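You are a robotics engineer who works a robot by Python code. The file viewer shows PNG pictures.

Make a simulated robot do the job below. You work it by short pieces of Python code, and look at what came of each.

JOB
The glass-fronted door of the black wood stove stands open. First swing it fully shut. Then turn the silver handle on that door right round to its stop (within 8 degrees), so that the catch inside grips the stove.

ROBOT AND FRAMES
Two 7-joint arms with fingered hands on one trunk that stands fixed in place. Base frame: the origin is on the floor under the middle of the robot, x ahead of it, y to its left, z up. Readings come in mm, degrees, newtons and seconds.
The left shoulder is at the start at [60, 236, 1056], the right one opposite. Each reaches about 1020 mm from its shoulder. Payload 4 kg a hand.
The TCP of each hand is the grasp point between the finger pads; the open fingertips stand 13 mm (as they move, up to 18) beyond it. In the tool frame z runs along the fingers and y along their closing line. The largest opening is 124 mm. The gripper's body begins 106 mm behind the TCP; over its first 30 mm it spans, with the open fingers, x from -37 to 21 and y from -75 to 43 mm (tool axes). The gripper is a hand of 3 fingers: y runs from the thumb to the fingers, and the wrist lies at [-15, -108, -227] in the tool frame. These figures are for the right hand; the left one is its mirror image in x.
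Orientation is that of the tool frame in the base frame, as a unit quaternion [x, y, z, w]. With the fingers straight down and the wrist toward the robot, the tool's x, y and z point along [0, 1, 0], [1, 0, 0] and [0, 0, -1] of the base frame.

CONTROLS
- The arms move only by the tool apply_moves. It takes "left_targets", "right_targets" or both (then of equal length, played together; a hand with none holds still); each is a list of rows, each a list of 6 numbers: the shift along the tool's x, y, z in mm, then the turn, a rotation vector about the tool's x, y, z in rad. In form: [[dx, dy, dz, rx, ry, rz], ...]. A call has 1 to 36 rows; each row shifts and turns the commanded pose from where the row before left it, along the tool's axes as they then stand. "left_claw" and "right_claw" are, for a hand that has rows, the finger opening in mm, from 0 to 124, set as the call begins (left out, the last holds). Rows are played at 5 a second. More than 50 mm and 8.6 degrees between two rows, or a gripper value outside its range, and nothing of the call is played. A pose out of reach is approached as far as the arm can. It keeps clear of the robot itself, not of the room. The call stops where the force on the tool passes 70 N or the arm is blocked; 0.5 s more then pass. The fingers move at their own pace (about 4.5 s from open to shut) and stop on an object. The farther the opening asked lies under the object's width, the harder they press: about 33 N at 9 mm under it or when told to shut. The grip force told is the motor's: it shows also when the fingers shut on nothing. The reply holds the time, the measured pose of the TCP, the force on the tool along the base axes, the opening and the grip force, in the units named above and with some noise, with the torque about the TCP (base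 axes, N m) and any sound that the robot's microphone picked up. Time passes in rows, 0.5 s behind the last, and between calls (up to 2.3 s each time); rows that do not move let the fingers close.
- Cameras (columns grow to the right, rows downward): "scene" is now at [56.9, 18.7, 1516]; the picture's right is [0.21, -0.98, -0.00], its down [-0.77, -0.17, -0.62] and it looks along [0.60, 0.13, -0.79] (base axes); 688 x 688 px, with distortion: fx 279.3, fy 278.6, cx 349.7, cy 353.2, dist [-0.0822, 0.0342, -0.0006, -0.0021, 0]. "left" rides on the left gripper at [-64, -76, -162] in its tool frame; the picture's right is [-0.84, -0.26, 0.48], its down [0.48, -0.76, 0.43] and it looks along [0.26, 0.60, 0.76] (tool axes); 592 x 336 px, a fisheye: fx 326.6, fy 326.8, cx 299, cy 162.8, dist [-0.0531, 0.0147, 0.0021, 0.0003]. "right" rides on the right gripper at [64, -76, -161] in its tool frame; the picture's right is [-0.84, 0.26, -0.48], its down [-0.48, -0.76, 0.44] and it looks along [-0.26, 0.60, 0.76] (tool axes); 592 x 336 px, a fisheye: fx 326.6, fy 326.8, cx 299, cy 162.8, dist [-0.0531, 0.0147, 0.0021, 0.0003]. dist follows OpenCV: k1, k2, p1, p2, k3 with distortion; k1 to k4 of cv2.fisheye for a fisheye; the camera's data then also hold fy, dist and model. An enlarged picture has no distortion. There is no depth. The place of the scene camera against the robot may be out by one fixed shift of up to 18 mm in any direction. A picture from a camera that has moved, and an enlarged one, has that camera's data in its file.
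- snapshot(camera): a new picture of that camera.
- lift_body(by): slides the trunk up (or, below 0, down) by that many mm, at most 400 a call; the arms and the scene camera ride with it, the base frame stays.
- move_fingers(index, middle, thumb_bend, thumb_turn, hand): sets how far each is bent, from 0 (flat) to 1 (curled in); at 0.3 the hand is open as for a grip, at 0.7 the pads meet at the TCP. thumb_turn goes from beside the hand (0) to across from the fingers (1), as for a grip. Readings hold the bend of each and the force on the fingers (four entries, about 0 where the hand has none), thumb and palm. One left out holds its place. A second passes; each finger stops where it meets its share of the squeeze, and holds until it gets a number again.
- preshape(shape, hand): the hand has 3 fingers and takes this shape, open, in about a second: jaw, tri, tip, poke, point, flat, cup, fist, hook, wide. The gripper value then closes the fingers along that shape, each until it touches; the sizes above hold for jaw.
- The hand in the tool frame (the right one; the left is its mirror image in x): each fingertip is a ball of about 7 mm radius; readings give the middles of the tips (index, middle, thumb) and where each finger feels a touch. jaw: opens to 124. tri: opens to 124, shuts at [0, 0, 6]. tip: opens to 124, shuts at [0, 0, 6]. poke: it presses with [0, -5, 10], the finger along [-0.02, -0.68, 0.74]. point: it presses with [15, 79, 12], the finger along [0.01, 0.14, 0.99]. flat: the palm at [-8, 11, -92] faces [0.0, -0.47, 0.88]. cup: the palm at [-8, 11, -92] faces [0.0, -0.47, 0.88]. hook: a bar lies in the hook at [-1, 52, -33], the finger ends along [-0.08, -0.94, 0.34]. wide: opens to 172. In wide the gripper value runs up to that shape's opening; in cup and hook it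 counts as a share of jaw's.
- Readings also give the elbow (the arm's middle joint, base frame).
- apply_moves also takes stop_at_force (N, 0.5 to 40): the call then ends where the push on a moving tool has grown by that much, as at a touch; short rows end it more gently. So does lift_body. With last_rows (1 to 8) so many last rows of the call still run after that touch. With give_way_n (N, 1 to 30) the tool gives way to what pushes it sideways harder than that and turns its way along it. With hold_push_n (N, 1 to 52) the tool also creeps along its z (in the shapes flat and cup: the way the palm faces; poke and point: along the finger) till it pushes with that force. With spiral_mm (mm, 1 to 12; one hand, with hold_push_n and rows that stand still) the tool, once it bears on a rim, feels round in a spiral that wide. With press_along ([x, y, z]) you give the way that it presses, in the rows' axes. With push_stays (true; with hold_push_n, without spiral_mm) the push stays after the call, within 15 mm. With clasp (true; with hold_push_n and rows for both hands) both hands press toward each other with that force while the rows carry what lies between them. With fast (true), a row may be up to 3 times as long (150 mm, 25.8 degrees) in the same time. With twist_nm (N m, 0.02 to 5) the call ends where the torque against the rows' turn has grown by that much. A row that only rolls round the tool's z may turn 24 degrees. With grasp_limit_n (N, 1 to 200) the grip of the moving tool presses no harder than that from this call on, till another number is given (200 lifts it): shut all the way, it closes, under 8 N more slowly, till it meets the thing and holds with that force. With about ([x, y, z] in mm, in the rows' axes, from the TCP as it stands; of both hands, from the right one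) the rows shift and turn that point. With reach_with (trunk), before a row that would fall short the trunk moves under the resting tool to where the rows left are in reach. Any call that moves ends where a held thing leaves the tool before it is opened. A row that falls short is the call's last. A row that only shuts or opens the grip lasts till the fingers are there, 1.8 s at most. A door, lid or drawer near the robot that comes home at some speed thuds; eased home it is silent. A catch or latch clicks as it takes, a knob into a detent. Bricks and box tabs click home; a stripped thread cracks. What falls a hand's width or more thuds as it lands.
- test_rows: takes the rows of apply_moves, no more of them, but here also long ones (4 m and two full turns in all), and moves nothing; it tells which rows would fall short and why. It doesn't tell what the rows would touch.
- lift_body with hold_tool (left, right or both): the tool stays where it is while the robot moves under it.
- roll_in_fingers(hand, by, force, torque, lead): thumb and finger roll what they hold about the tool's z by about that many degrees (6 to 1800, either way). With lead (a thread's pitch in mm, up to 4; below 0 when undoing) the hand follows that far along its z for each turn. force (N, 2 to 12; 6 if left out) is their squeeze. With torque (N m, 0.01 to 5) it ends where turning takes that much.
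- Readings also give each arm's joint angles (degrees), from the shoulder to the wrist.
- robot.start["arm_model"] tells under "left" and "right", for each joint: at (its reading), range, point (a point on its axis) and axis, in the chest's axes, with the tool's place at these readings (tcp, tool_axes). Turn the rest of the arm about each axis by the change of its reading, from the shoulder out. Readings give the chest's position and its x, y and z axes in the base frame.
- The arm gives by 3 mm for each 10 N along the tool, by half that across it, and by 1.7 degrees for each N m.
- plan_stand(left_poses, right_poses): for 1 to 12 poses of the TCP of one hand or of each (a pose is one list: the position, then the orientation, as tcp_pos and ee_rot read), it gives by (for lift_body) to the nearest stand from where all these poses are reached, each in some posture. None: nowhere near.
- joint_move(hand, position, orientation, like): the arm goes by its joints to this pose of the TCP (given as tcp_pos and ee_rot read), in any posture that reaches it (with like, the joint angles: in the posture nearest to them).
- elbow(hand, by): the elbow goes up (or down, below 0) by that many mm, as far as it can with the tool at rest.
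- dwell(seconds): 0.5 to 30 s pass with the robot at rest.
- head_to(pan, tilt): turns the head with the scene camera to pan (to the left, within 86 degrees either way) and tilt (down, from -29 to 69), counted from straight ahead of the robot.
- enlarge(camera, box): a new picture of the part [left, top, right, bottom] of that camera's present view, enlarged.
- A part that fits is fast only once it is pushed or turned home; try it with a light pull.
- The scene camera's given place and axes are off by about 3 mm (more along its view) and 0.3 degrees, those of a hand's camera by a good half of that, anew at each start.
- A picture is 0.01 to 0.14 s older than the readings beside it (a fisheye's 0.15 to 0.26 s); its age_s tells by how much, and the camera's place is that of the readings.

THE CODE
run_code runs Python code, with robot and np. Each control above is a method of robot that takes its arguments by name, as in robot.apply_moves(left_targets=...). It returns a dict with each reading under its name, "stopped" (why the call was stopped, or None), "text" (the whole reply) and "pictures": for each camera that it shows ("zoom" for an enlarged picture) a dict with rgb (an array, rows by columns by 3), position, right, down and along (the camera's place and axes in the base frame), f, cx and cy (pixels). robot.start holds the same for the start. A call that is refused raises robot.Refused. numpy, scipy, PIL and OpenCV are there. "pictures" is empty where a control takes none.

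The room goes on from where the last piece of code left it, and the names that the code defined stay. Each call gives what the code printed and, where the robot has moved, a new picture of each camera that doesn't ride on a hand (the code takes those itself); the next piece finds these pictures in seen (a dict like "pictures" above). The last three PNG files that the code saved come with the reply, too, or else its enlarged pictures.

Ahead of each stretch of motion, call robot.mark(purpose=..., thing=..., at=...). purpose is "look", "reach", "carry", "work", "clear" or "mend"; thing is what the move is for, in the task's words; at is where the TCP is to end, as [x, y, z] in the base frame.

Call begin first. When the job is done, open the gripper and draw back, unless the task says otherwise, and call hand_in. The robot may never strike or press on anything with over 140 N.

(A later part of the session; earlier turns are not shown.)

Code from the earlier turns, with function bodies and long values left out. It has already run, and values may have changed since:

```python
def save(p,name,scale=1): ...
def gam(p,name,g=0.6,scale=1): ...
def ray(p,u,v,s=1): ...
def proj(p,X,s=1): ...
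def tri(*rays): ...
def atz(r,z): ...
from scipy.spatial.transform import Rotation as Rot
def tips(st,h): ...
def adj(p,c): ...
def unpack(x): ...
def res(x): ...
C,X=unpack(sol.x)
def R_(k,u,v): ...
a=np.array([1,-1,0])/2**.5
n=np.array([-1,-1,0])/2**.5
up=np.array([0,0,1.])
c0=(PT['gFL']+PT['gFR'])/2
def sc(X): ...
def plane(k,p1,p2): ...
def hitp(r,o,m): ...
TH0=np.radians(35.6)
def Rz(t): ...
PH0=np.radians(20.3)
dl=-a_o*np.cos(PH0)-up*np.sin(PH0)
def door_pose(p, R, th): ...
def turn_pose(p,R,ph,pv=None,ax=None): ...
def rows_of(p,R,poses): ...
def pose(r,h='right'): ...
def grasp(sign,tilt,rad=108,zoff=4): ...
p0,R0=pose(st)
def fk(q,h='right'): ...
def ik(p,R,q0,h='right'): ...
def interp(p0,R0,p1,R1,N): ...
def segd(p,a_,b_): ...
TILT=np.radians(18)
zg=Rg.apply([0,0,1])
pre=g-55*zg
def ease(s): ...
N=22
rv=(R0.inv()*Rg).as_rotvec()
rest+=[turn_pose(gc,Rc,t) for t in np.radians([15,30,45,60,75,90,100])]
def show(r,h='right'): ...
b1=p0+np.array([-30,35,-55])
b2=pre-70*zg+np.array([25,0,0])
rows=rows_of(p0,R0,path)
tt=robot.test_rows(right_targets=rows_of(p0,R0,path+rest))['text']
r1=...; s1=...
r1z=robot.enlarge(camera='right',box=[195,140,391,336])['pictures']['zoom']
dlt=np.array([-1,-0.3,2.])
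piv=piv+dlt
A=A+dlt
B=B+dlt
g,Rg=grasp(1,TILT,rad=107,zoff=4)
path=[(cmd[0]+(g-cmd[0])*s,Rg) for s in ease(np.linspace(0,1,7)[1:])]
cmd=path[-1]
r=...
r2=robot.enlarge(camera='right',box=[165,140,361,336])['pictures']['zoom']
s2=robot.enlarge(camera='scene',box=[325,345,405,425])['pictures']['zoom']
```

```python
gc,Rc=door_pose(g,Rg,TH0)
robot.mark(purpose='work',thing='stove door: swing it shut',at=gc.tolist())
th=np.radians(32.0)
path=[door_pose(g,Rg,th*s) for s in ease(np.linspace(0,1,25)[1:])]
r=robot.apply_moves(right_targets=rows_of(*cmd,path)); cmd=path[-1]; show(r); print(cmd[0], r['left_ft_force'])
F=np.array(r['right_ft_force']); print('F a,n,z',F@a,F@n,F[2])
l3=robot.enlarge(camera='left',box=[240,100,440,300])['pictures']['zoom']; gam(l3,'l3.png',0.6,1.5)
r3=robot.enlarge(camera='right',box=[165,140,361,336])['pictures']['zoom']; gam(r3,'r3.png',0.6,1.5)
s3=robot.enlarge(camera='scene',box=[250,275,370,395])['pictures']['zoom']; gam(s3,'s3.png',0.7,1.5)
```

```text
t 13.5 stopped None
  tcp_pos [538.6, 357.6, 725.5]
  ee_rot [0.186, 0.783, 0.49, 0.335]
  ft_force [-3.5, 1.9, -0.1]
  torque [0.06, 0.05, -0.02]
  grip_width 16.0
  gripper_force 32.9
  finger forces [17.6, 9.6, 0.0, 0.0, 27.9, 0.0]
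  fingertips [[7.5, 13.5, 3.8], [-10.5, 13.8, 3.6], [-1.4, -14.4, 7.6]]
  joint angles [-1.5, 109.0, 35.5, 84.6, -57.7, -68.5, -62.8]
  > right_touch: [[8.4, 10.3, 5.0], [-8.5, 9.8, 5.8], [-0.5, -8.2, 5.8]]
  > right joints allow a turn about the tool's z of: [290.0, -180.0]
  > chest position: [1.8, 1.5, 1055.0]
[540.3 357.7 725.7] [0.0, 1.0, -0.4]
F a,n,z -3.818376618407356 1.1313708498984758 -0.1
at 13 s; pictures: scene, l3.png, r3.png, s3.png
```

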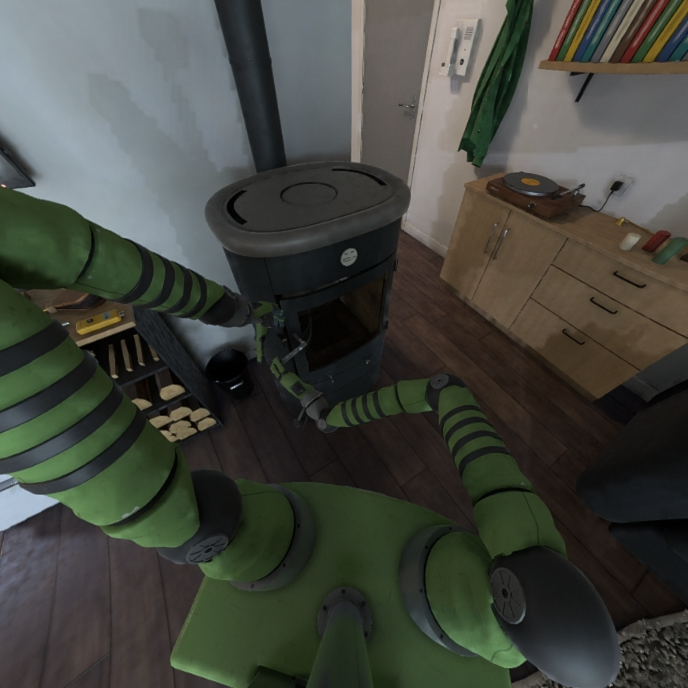

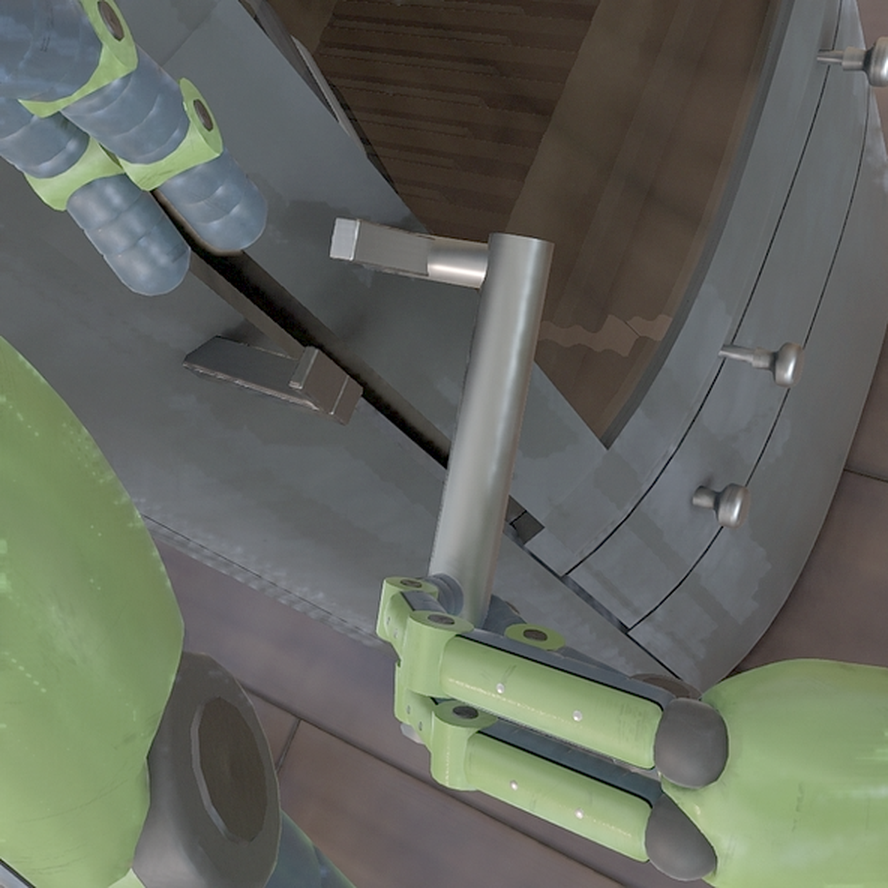

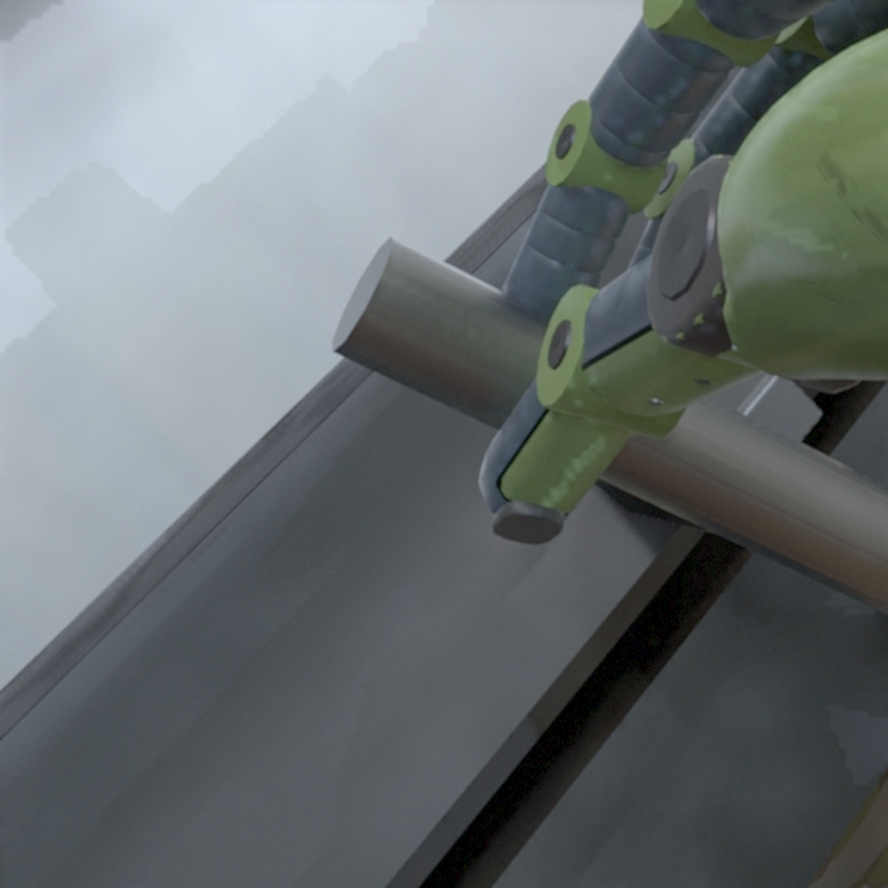

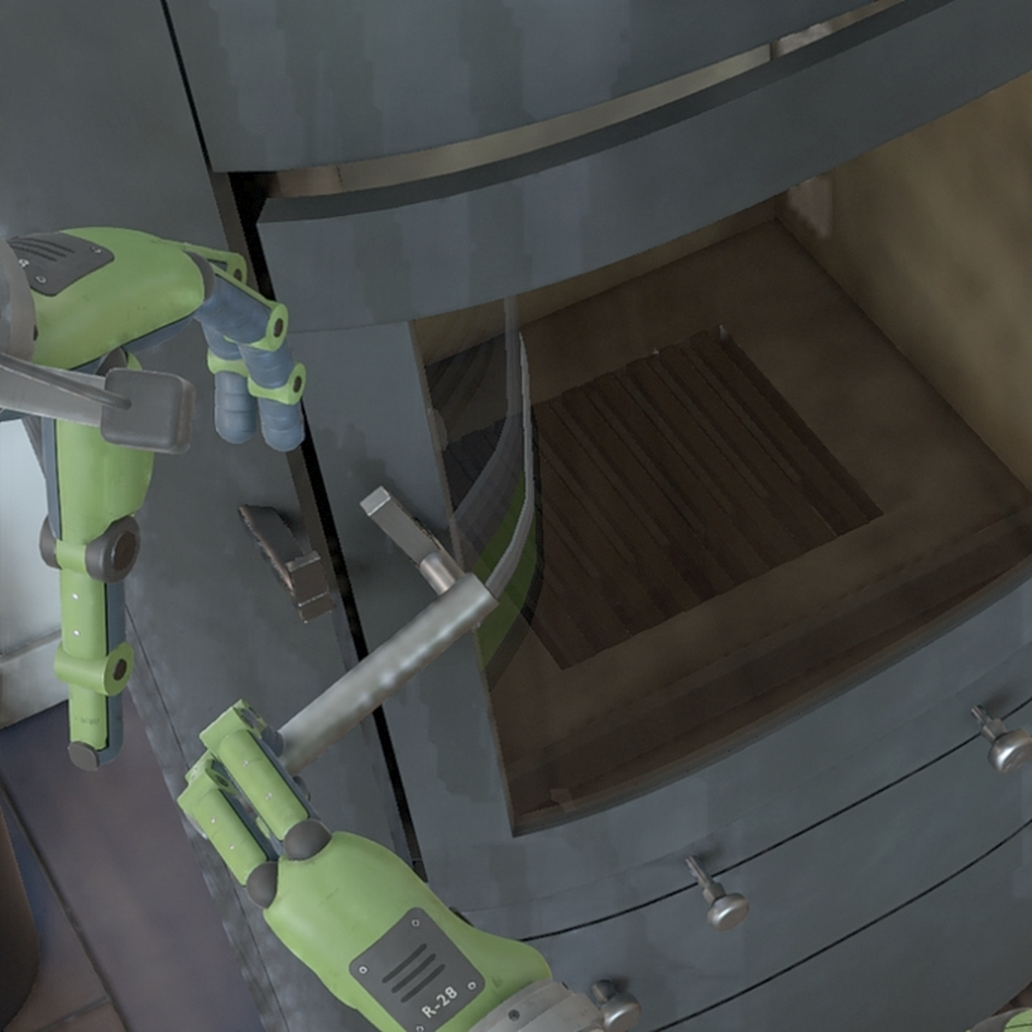

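```python
S_=lambda p,u,v,s=1.5: ray(adj(p,C['S']),u,v,s)
L_=lambda p,u,v,s=1.5: ray(adj(p,C['L']),u,v,s)
X,e=tri(S_(s3,376,501),L_(l3,344,239)); print('tongue',sc(X),e)
X,e=tri(S_(s3,484,587),L_(l3,522,240)); print('hub end',sc(X),e)
print('door corner',sc(atz(S_(s3,258,223),928)),'frame',sc(atz(S_(s3,213,172),931)))
ths=np.radians(np.arange(32.25,36.6,0.25))
path=[]
for i,t in enumerate(ths):
    p,R=door_pose(g,Rg,t); path.append((p-a*min(1,(i+1)/8)*1.0,R))
r=robot.apply_moves(right_targets=rows_of(*cmd,path),stop_at_force=8); show(r)
F=np.array(r['right_ft_force']); print('F a,n,z',F@a,F@n,F[2]); print(sc(pose(r)[0]),sc(gc))
l4=robot.enlarge(camera='left',box=[240,100,440,300])['pictures']['zoom']; gam(l4,'l4.png',0.6,1.5)
r4=robot.enlarge(camera='right',box=[165,140,361,336])['pictures']['zoom']; gam(r4,'r4.png',0.6,1.5)
s4=robot.enlarge(camera='scene',box=[250,275,370,395])['pictures']['zoom']; gam(s4,'s4.png',0.7,1.5)
```

```text
tongue [-230.5  143.3  806.3] [1.2, 1.2]
hub end [-203.8  173.4  766.5] [1.1, 1.1]
door corner [-237.7  106.3  928. ] frame [-241.1   75.3  931. ]
t 17.1 stopped stopped in row 16 (right hand): the force on the tool changed by as much as was asked; the commanded pose now lies on the row's line, as far along as the tool got
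  tcp_pos [556.7, 382.1, 724.0]
  ee_rot [0.209, 0.777, 0.478, 0.351]
  ft_force [-0.4, -3.3, 0.5]
  torque [0.05, -0.03, 0.0]
  grip_width 15.9
  gripper_force 33.4
  finger forces [16.2, 11.2, 0.0, 0.0, 27.1, 0.0]
  fingertips [[6.7, 12.6, 3.6], [-10.5, 14.0, 3.4], [-1.9, -12.7, 7.9]]
  joint angles [-8.2, 109.8, 34.8, 78.0, -51.0, -71.1, -61.6]
  > right_touch: [[5.5, 9.9, 5.6], [-9.1, 9.5, 5.4], [-1.2, -7.9, 6.1]]
  > right joints allow a turn about the tool's z of: [280.0, -190.0]
  > chest position: [1.9, 0.9, 1054.4]
  > stopped in row 16 (right hand): the force on the tool changed by as much as was asked; the commanded pose now lies on the row's line, as far along as the tool got
F a,n,z 2.0506096654409873 2.6162950903902256 0.5
[-315.3  155.1  724. ] [-314.6  148.9  725.7]
at 17 s; pictures: scene, l4.png, r4.png, s4.png
```

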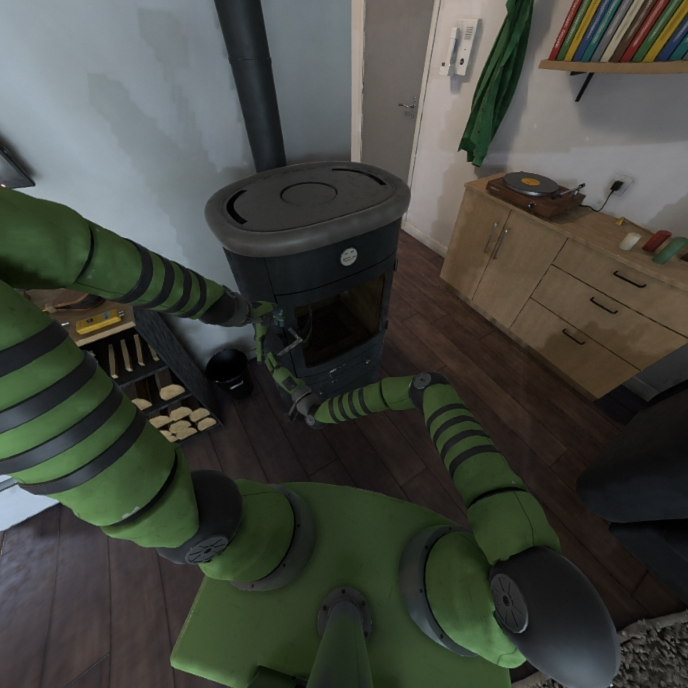

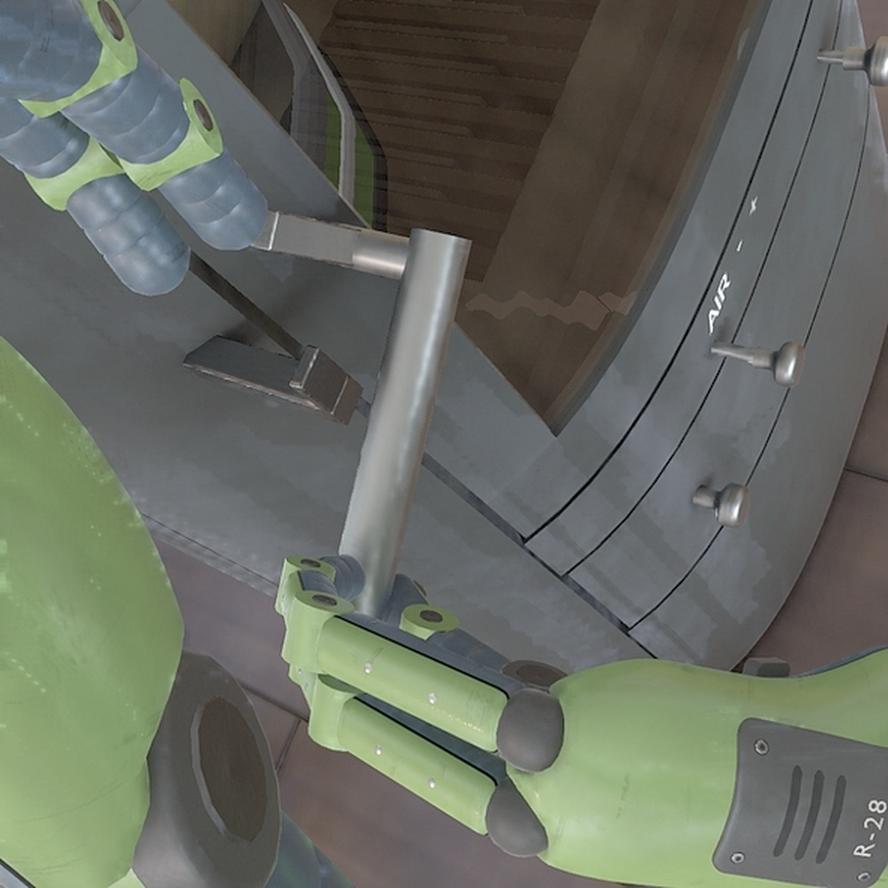

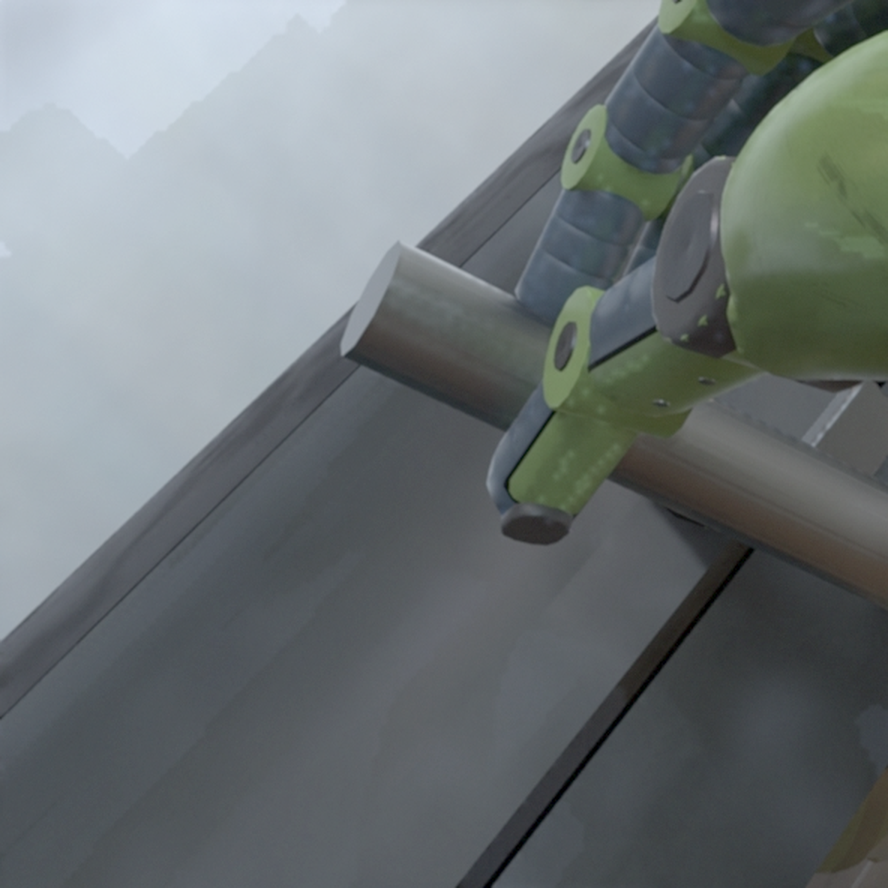

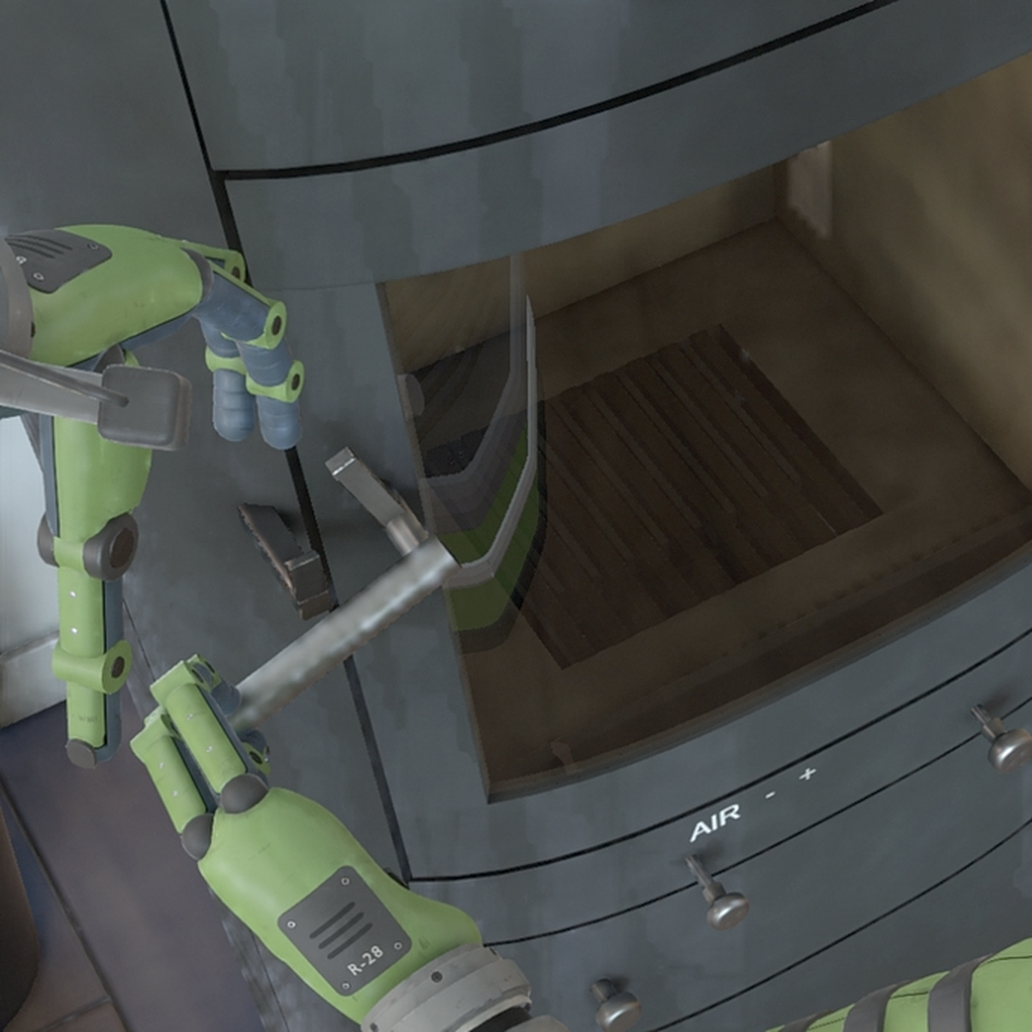

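```python
X,e=tri(S_(s4,447,549),L_(l4,441,235)); print('hub end',sc(X),e)
piv_c,_=door_pose(piv,Rot.identity(),TH0); print('model pivot',sc(piv_c))
pv=X+8.6*(-a*np.cos(PH0)-up*np.sin(PH0)); print('seen pivot',sc(pv))
piv_c=(piv_c+pv)/2
ps,_=pose(r); Rs=door_pose(g,Rg,np.radians(35.1))[1]; print(np.degrees((Rs*pose(r)[1].inv()).as_rotvec()))
robot.mark(purpose='work',thing='silver handle: turn it to its stop',at=turn_pose(ps,Rs,np.radians(70))[0].tolist())
path=[]
ss=ease(np.linspace(0,1,11)[1:])
for i,s in enumerate(ss):
    p,R=turn_pose(ps,Rs,np.radians(40)*s); path.append((p-n*2.0*min(1,(i+1)/2),R))
r=robot.apply_moves(right_targets=rows_of(ps,Rs,path)); cmd=path[-1]; show(r)
def rep(r):
    p,R=pose(r); F=np.array(r['right_ft_force']); d=p+R.apply([0,0,7])-piv_c; d-=n*(d@n); er=d/np.linalg.norm(d); et=np.cross(n,er)
    print('lever deg below horizontal',round(np.degrees(np.arctan2(-d[2],-d@a)),1),'radius',round(np.linalg.norm(d),1),'F rad,tan,n',np.array([F@er,F@et,F@n]),'sc',sc(p),'hand turn',np.degrees((R*Rs.inv()).as_rotvec()@n).round(1))
rep(r)
def pics(i):
    l=robot.enlarge(camera='left',box=[260,120,420,280])['pictures']['zoom']; gam(l,f'l{i}.png',0.6,1.5)
    rr=robot.enlarge(camera='right',box=[165,140,361,336])['pictures']['zoom']; gam(rr,f'r{i}.png',0.6,1.5)
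    s=robot.enlarge(camera='scene',box=[255,310,335,390])['pictures']['zoom']; gam(s,f's{i}.png',0.7,1.5)
    return l,rr,s
l5,r5,s5=pics(5)
```

```text
hub end [-206.7  145.9  764.2] [1.2, 1.2]
model pivot [-213.8  145.1  761.7]
seen pivot [-214.8  145.9  761.3]
[ 0.2 -0.3  0.4]
t 19.5 stopped None
  tcp_pos [588.1, 349.7, 668.3]
  ee_rot [-0.005, 0.763, 0.312, 0.566]
  ft_force [-4.7, -2.3, 0.4]
  torque [0.08, 0.0, 0.03]
  grip_width 16.0
  gripper_force 32.8
  finger forces [17.7, 11.3, 0.0, 0.1, 27.6, 0.1]
  fingertips [[6.7, 12.6, 3.6], [-10.5, 14.0, 3.4], [-0.4, -13.6, 8.7]]
  joint angles [-13.2, 106.0, 20.7, 73.6, -50.3, -65.7, -84.1]
  > right_touch: [[6.6, 9.5, 5.6], [-9.4, 10.2, 5.7], [-1.8, -7.8, 6.4]]
  > right joints allow a turn about the tool's z of: [50.0, -120.0]
  > chest position: [1.7, 1.0, 1054.4]
lever deg below horizontal 60.2 radius 108.7 F rad,tan,n [ 0.5 -1.7  4.9] sc [-270.2  155.8  668.3] hand turn 39.8
at 20 s; pictures: scene, l5.png, r5.png, s5.png
```

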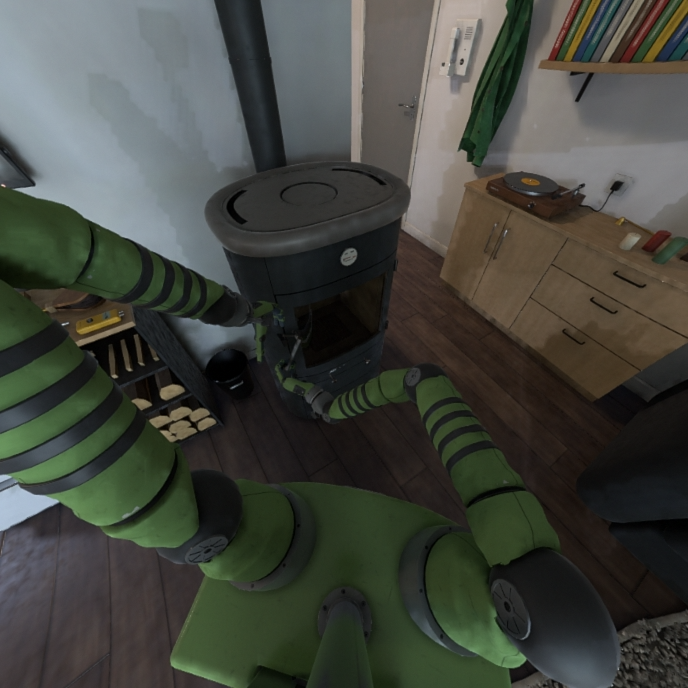

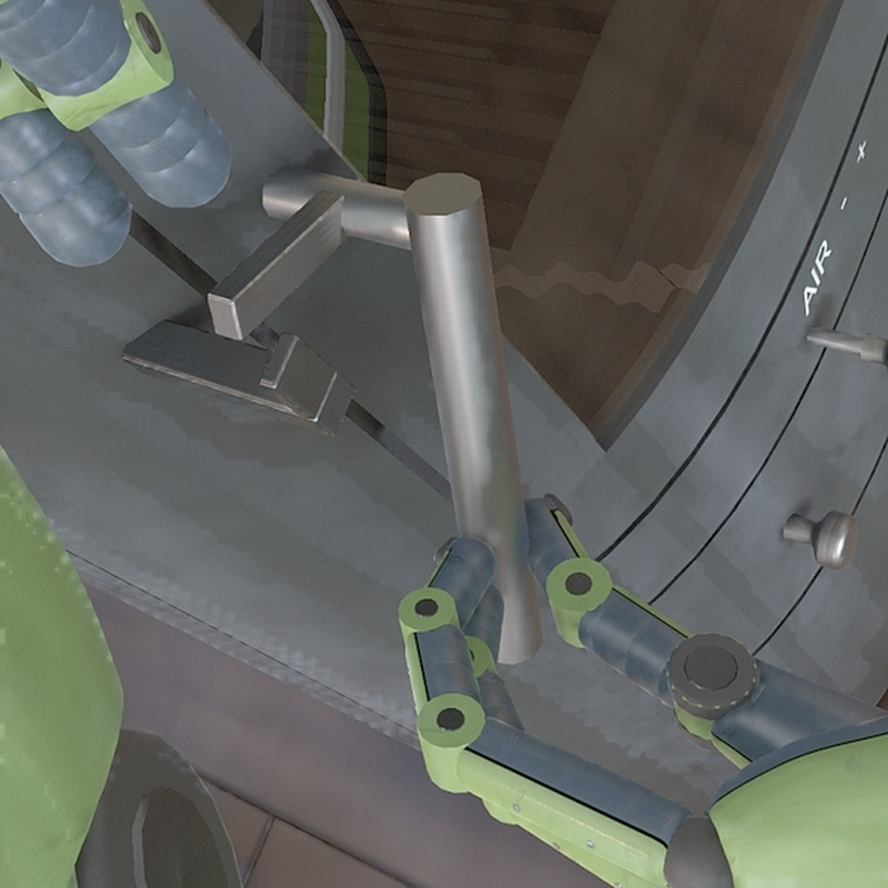

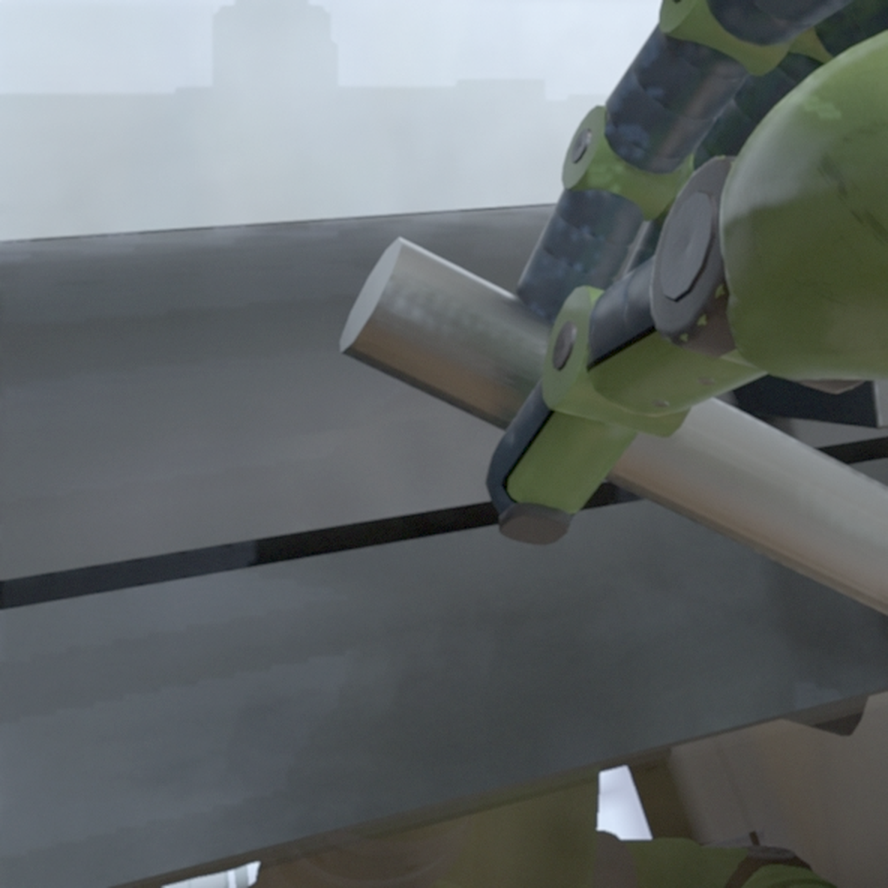

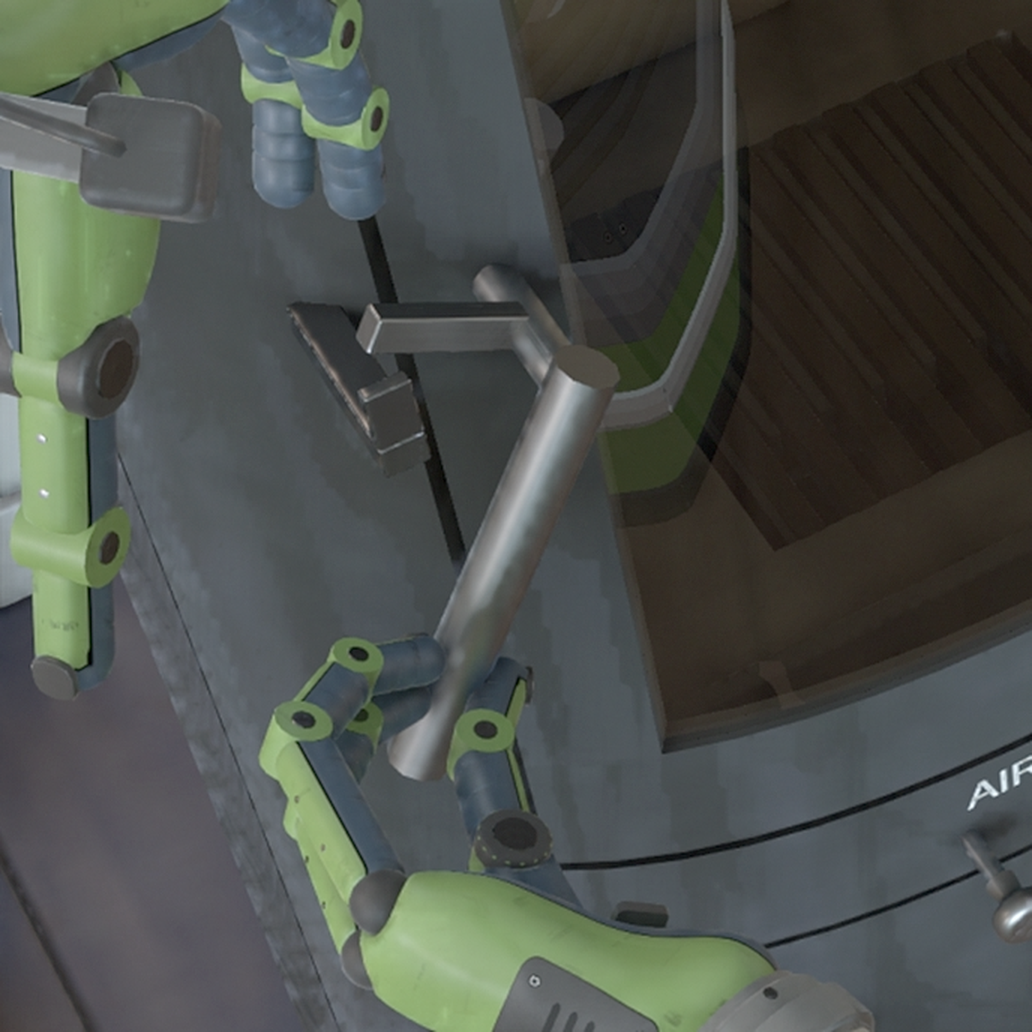

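```python
X,e=tri(S_(s5,370,329),L_(l5,224,316)); print('tongue tip',sc(X),e)
X,e=tri(S_(s5,384,385),L_(l5,279,361)); print('keeper lip',sc(X),e)
path=[]
for d in np.arange(42.5,81,2.5):
    p,R=turn_pose(ps,Rs,np.radians(d)); path.append((p-n*2.0,R))
rows=rows_of(*cmd,path)
r=robot.apply_moves(right_targets=rows,stop_at_force=10); show(r); rep(r)
l6,r6,s6=pics(6)
```

```text
tongue tip [-257.5  114.7  783.3] [0.6, 0.6]
keeper lip [-261.8  129.4  776.9] [1.0, 1.0]
t 23.1 stopped stopped in row 16 (right hand): the force on the tool changed by as much as was asked; the commanded pose now lies on the row's line, as far along as the tool got
  tcp_pos [627.6, 310.6, 653.8]
  ee_rot [-0.189, 0.68, 0.145, 0.693]
  ft_force [-0.6, 1.0, -0.1]
  torque [0.04, 0.05, 0.05]
  grip_width 13.0
  gripper_force 32.0
  finger forces [17.2, 10.8, 0.0, 0.0, 25.1, 0.1]
  fingertips [[6.8, 15.8, 4.6], [-10.4, 15.5, 4.4], [0.3, -10.5, 7.1]]
  joint angles [-16.7, 101.0, 10.2, 74.5, -46.5, -59.7, -106.3]
  > right_touch: [[6.7, 12.9, 6.1], [-9.2, 10.5, 7.1], [-0.7, -6.1, 7.0]]
  > right joints allow a turn about the tool's z of: [50.0, -90.0]
  > chest position: [2.2, 1.0, 1054.5]
  > stopped in row 16 (right hand): the force on the tool changed by as much as was asked; the commanded pose now lies on the row's line, as far along as the tool got
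lever deg below horizontal 90.9 radius 107.7 F rad,tan,n [ 0.1 -1.1 -0.3] sc [-214.6  155.6  653.8] hand turn 73.3
at 23 s; pictures: scene, l6.png, r6.png, s6.png
```

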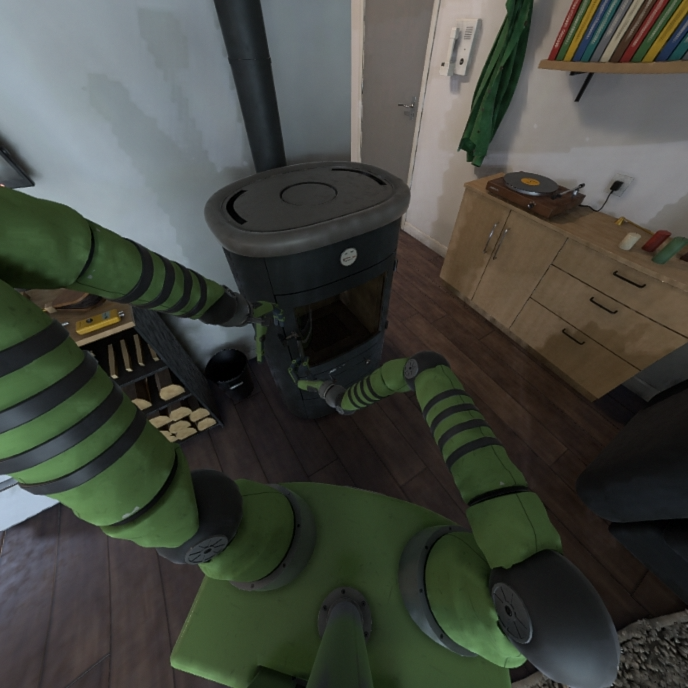

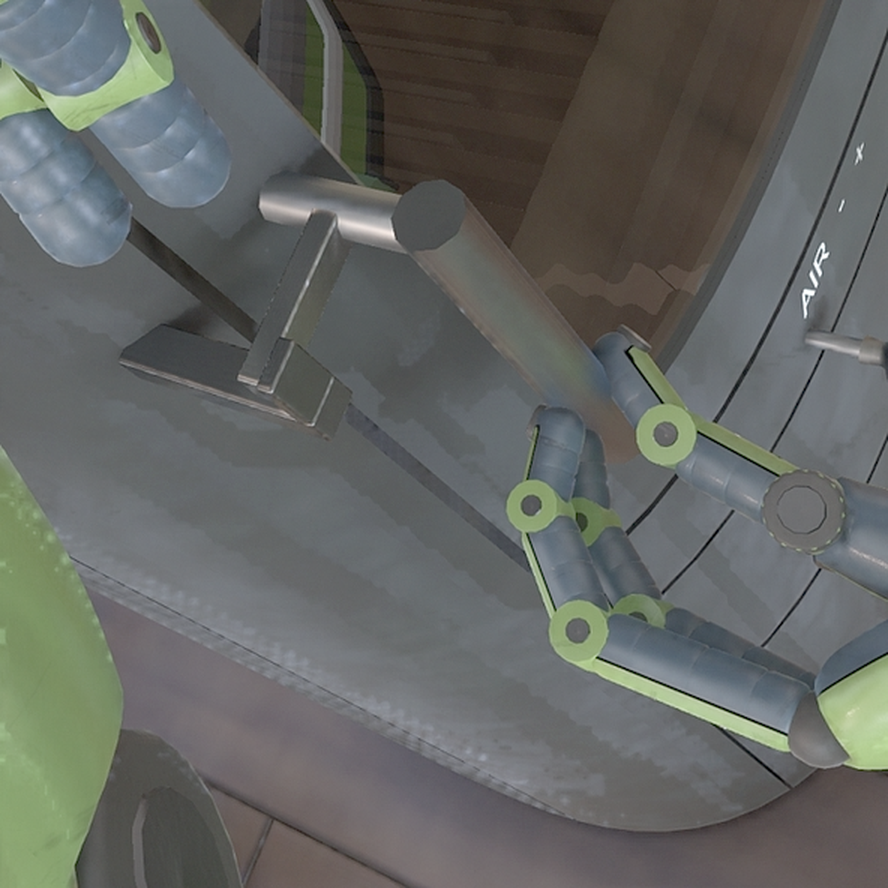

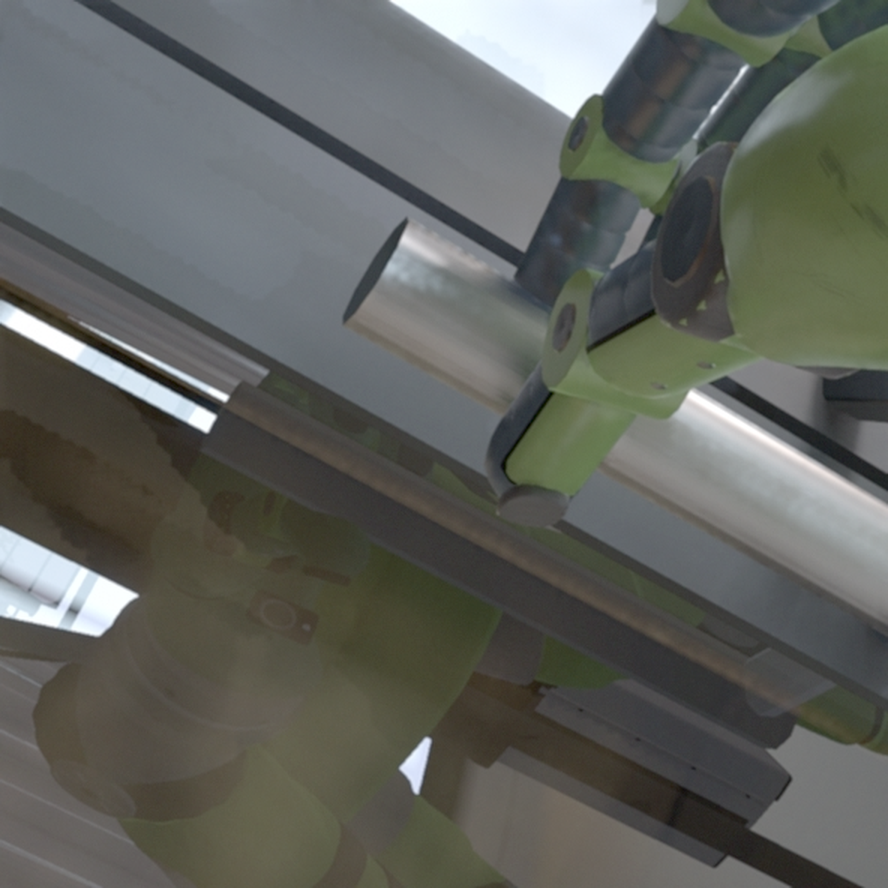

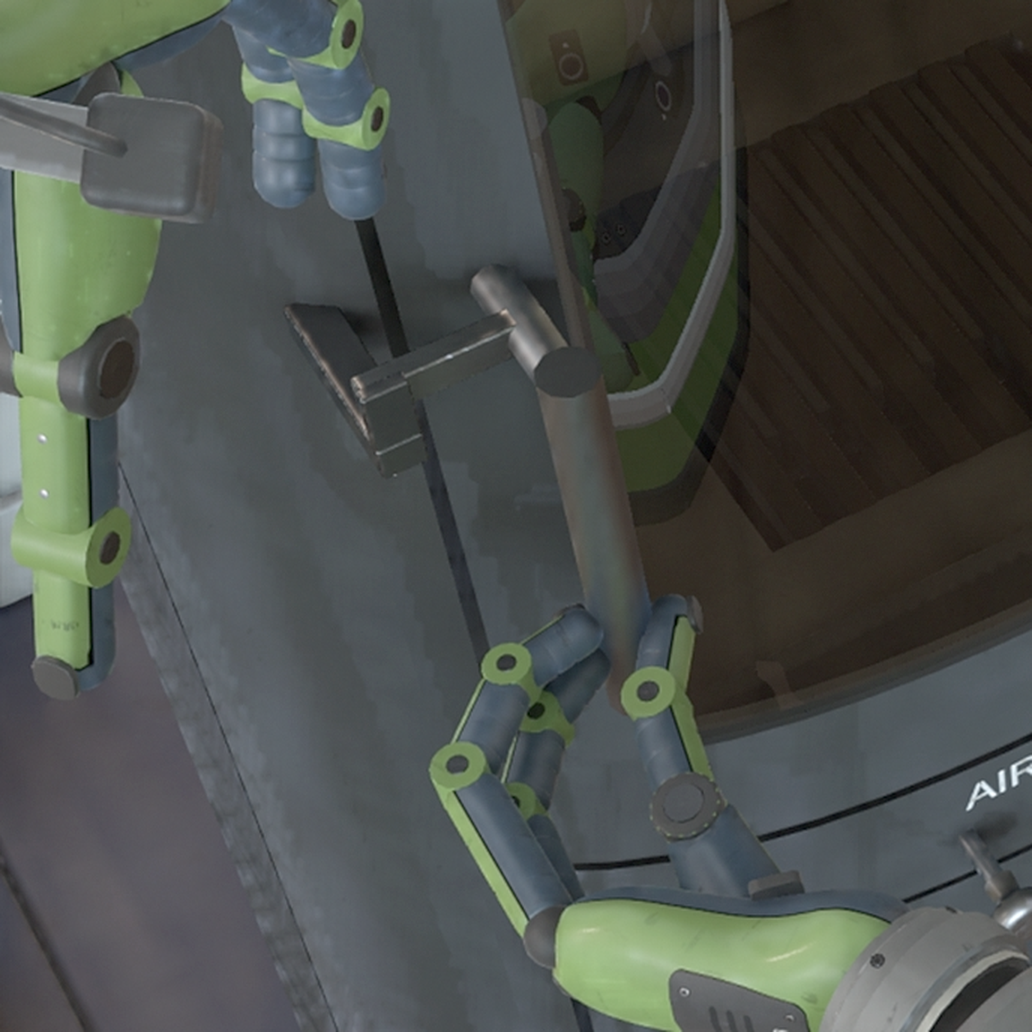

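```python
l7=robot.enlarge(camera='left',box=[275,140,360,210])['pictures']['zoom']; gam(l7,'l7.png',0.6,2)
s7=robot.enlarge(camera='scene',box=[273,326,308,361])['pictures']['zoom']; gam(s7,'s7.png',0.6,1.5)
print('keeper arm top front-left',sc(tri(S_(s6,379,451),L_(l6,313,425))[0]))
print('keeper arm top front-right',sc(tri(S_(s6,420,434),L_(l6,335,378))[0]))
print('keeper root',sc(tri(S_(s6,286,306),L_(l6,120,356))[0]))
print('tongue tip top',sc(tri(S_(s6,355,385),L_(l6,248,380))[0]))
print('tongue root top',sc(tri(S_(s6,509,317),L_(l6,325,213))[0]))
T=tri(S_(s6,566,372),L_(l6,429,215))[0]; print('lever top',sc(T))
Bt=hitp(ray(r6,376,271,1.5),T,n); print('lever bottom',sc(Bt),'deg from vertical',np.degrees(np.arctan2((Bt-T)@a,T[2]-Bt[2])))
print('tongue lower front edge',sc(hitp(L_(l6,306,348),c0+n*118,n)))
```

```text
keeper arm top front-left [-268.2  130.7  755.1]
keeper arm top front-right [-255.6  129.7  753. ]
keeper root [-268.1   71.3  758.5]
tongue tip top [-266.3  118.8  770.1]
tongue root top [-218.7  113.3  762.5]
lever top [-215.7  144.8  768.6]
lever bottom [-214.4  144.8  620.5] deg from vertical 0.5378573507220157
tongue lower front edge [-251.3  118.   751.5]
at 23 s; pictures: l7.png, s7.png
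```

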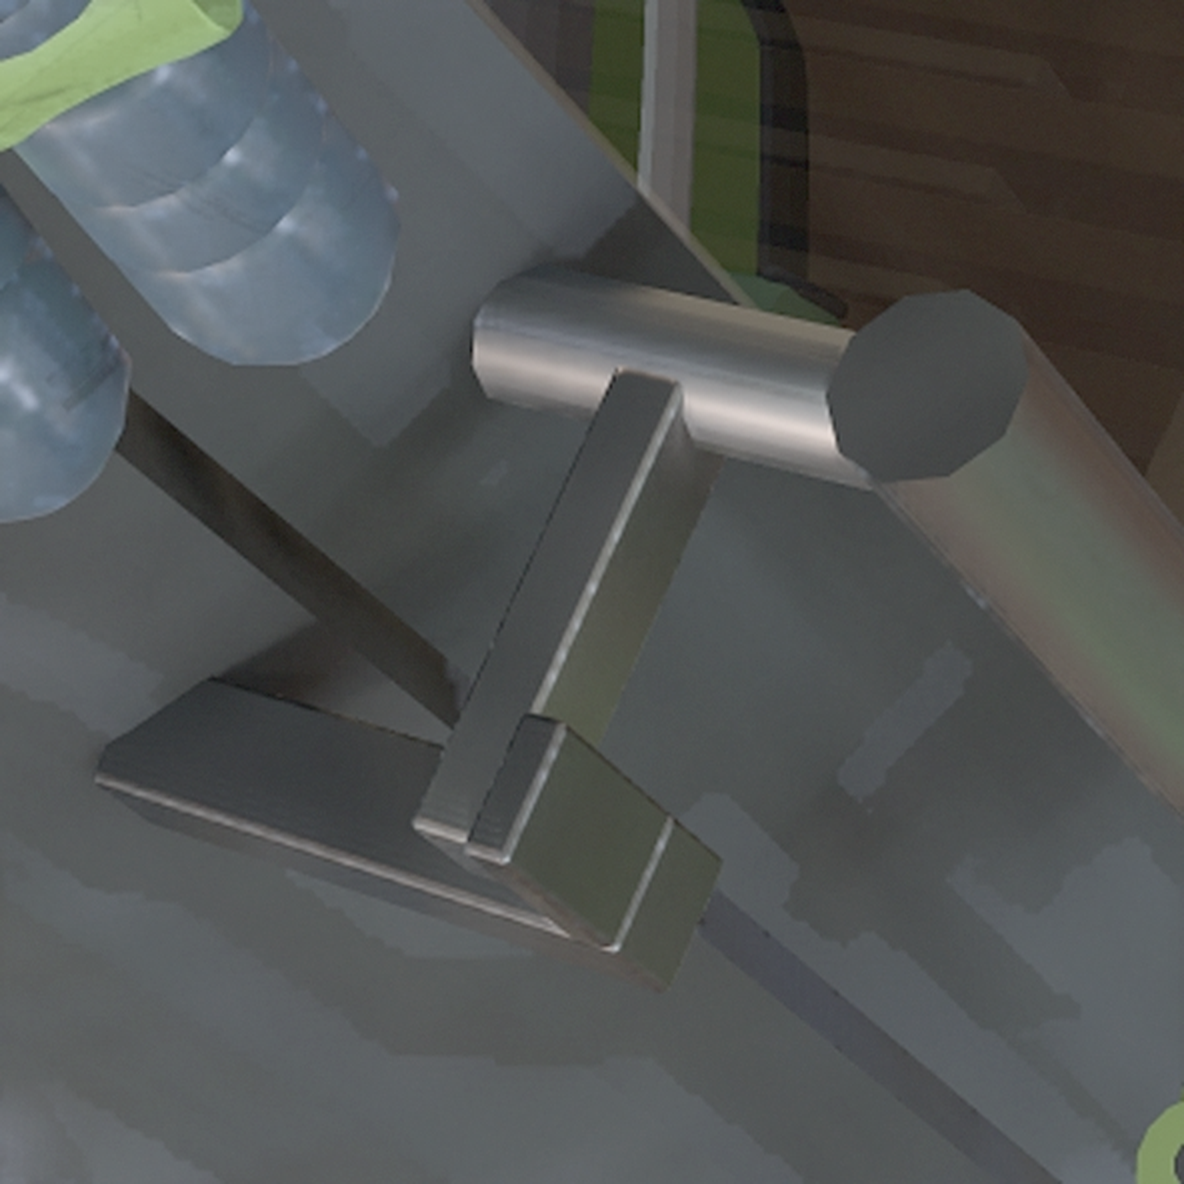

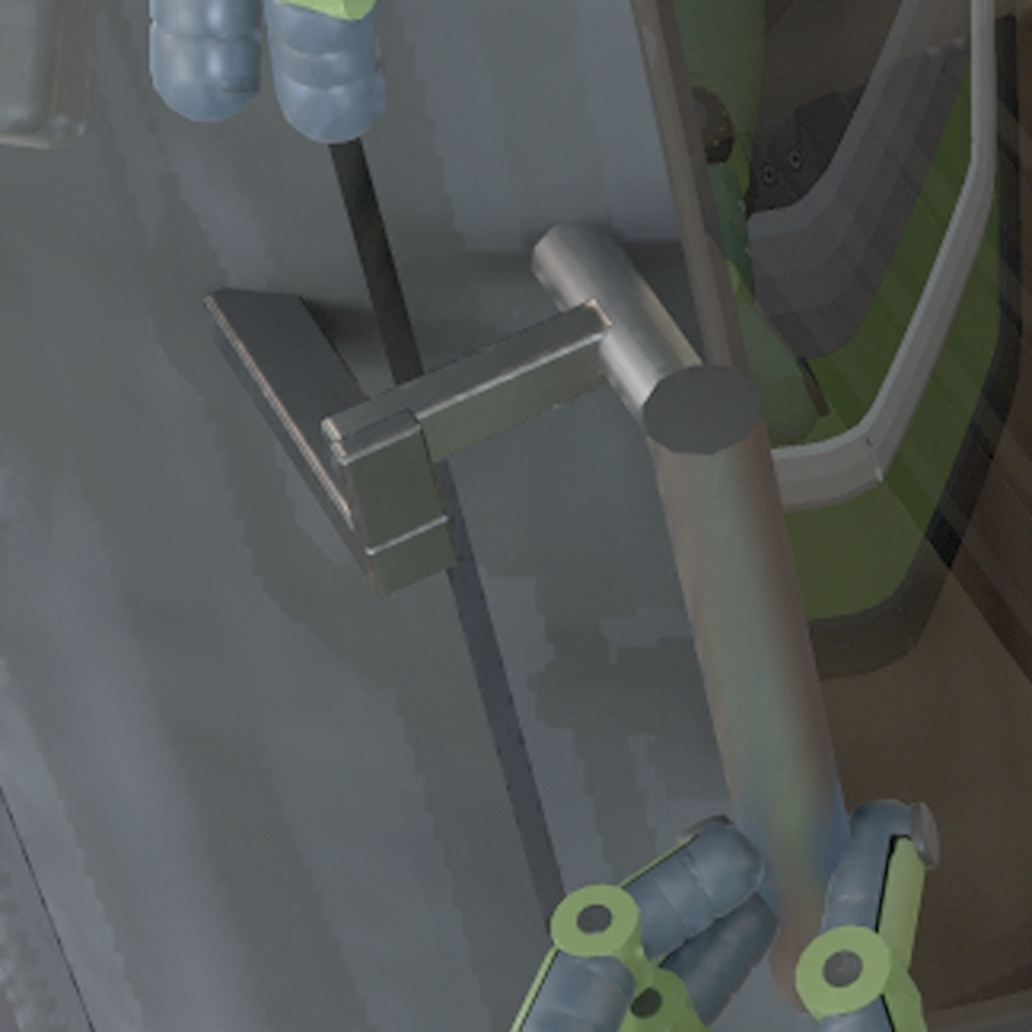

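```python
pe,Re=pose(r); ze=Re.apply([0,0,1]); end=pe+n*150; c=pe-ze*50
path=[(pe,Re)]*2+[((1-s)**2*pe+2*s*(1-s)*c+s*s*end,Re) for s in ease(np.linspace(0,1,12)[1:])]
rows=rows_of(pe,Re,path)
tt=robot.test_rows(right_targets=rows)['text']; print(tt)
if tt.startswith('every row'):
    robot.mark(purpose='clear',thing='silver handle',at=end.tolist())
    r=robot.apply_moves(right_targets=rows,right_claw=70); show(r)
    l8=robot.enlarge(camera='left',box=[260,120,420,280])['pictures']['zoom']; gam(l8,'l8.png',0.6,1.5)
    s8=robot.enlarge(camera='scene',box=[255,310,335,390])['pictures']['zoom']; gam(s8,'s8.png',0.7,1.5)
    s9=robot.enlarge(camera='scene',box=[240,230,440,430])['pictures']['zoom']; gam(s9,'s9.png',0.7,1.5)
```

```text
every row is in reach
right fingertips at the last pose, as now bent (base frame): [[519.0, 219.0, 646.0], [518.0, 219.0, 663.0], [533.0, 197.0, 655.0]]
t 27.4 stopped None
  tcp_pos [521.9, 202.6, 653.6]
  ee_rot [-0.19, 0.679, 0.143, 0.694]
  ft_force [-0.3, 0.4, -0.9]
  torque [0.01, 0.05, 0.01]
  grip_width 70.2
  gripper_force 0.0
  finger forces [0.0, 0.1, 0.0, 0.1, 0.1, 0.0]
  fingertips [[8.3, 42.1, 4.1], [-8.6, 41.9, 4.1], [-0.2, -42.4, 7.0]]
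  joint angles [-10.5, 95.1, 5.2, 102.2, -46.7, -77.3, -119.8]
  > right joints allow a turn about the tool's z of: [80.0, -90.0]
  > chest position: [1.9, 0.8, 1054.5]
at 27 s; pictures: scene, l8.png, s8.png, s9.png
```

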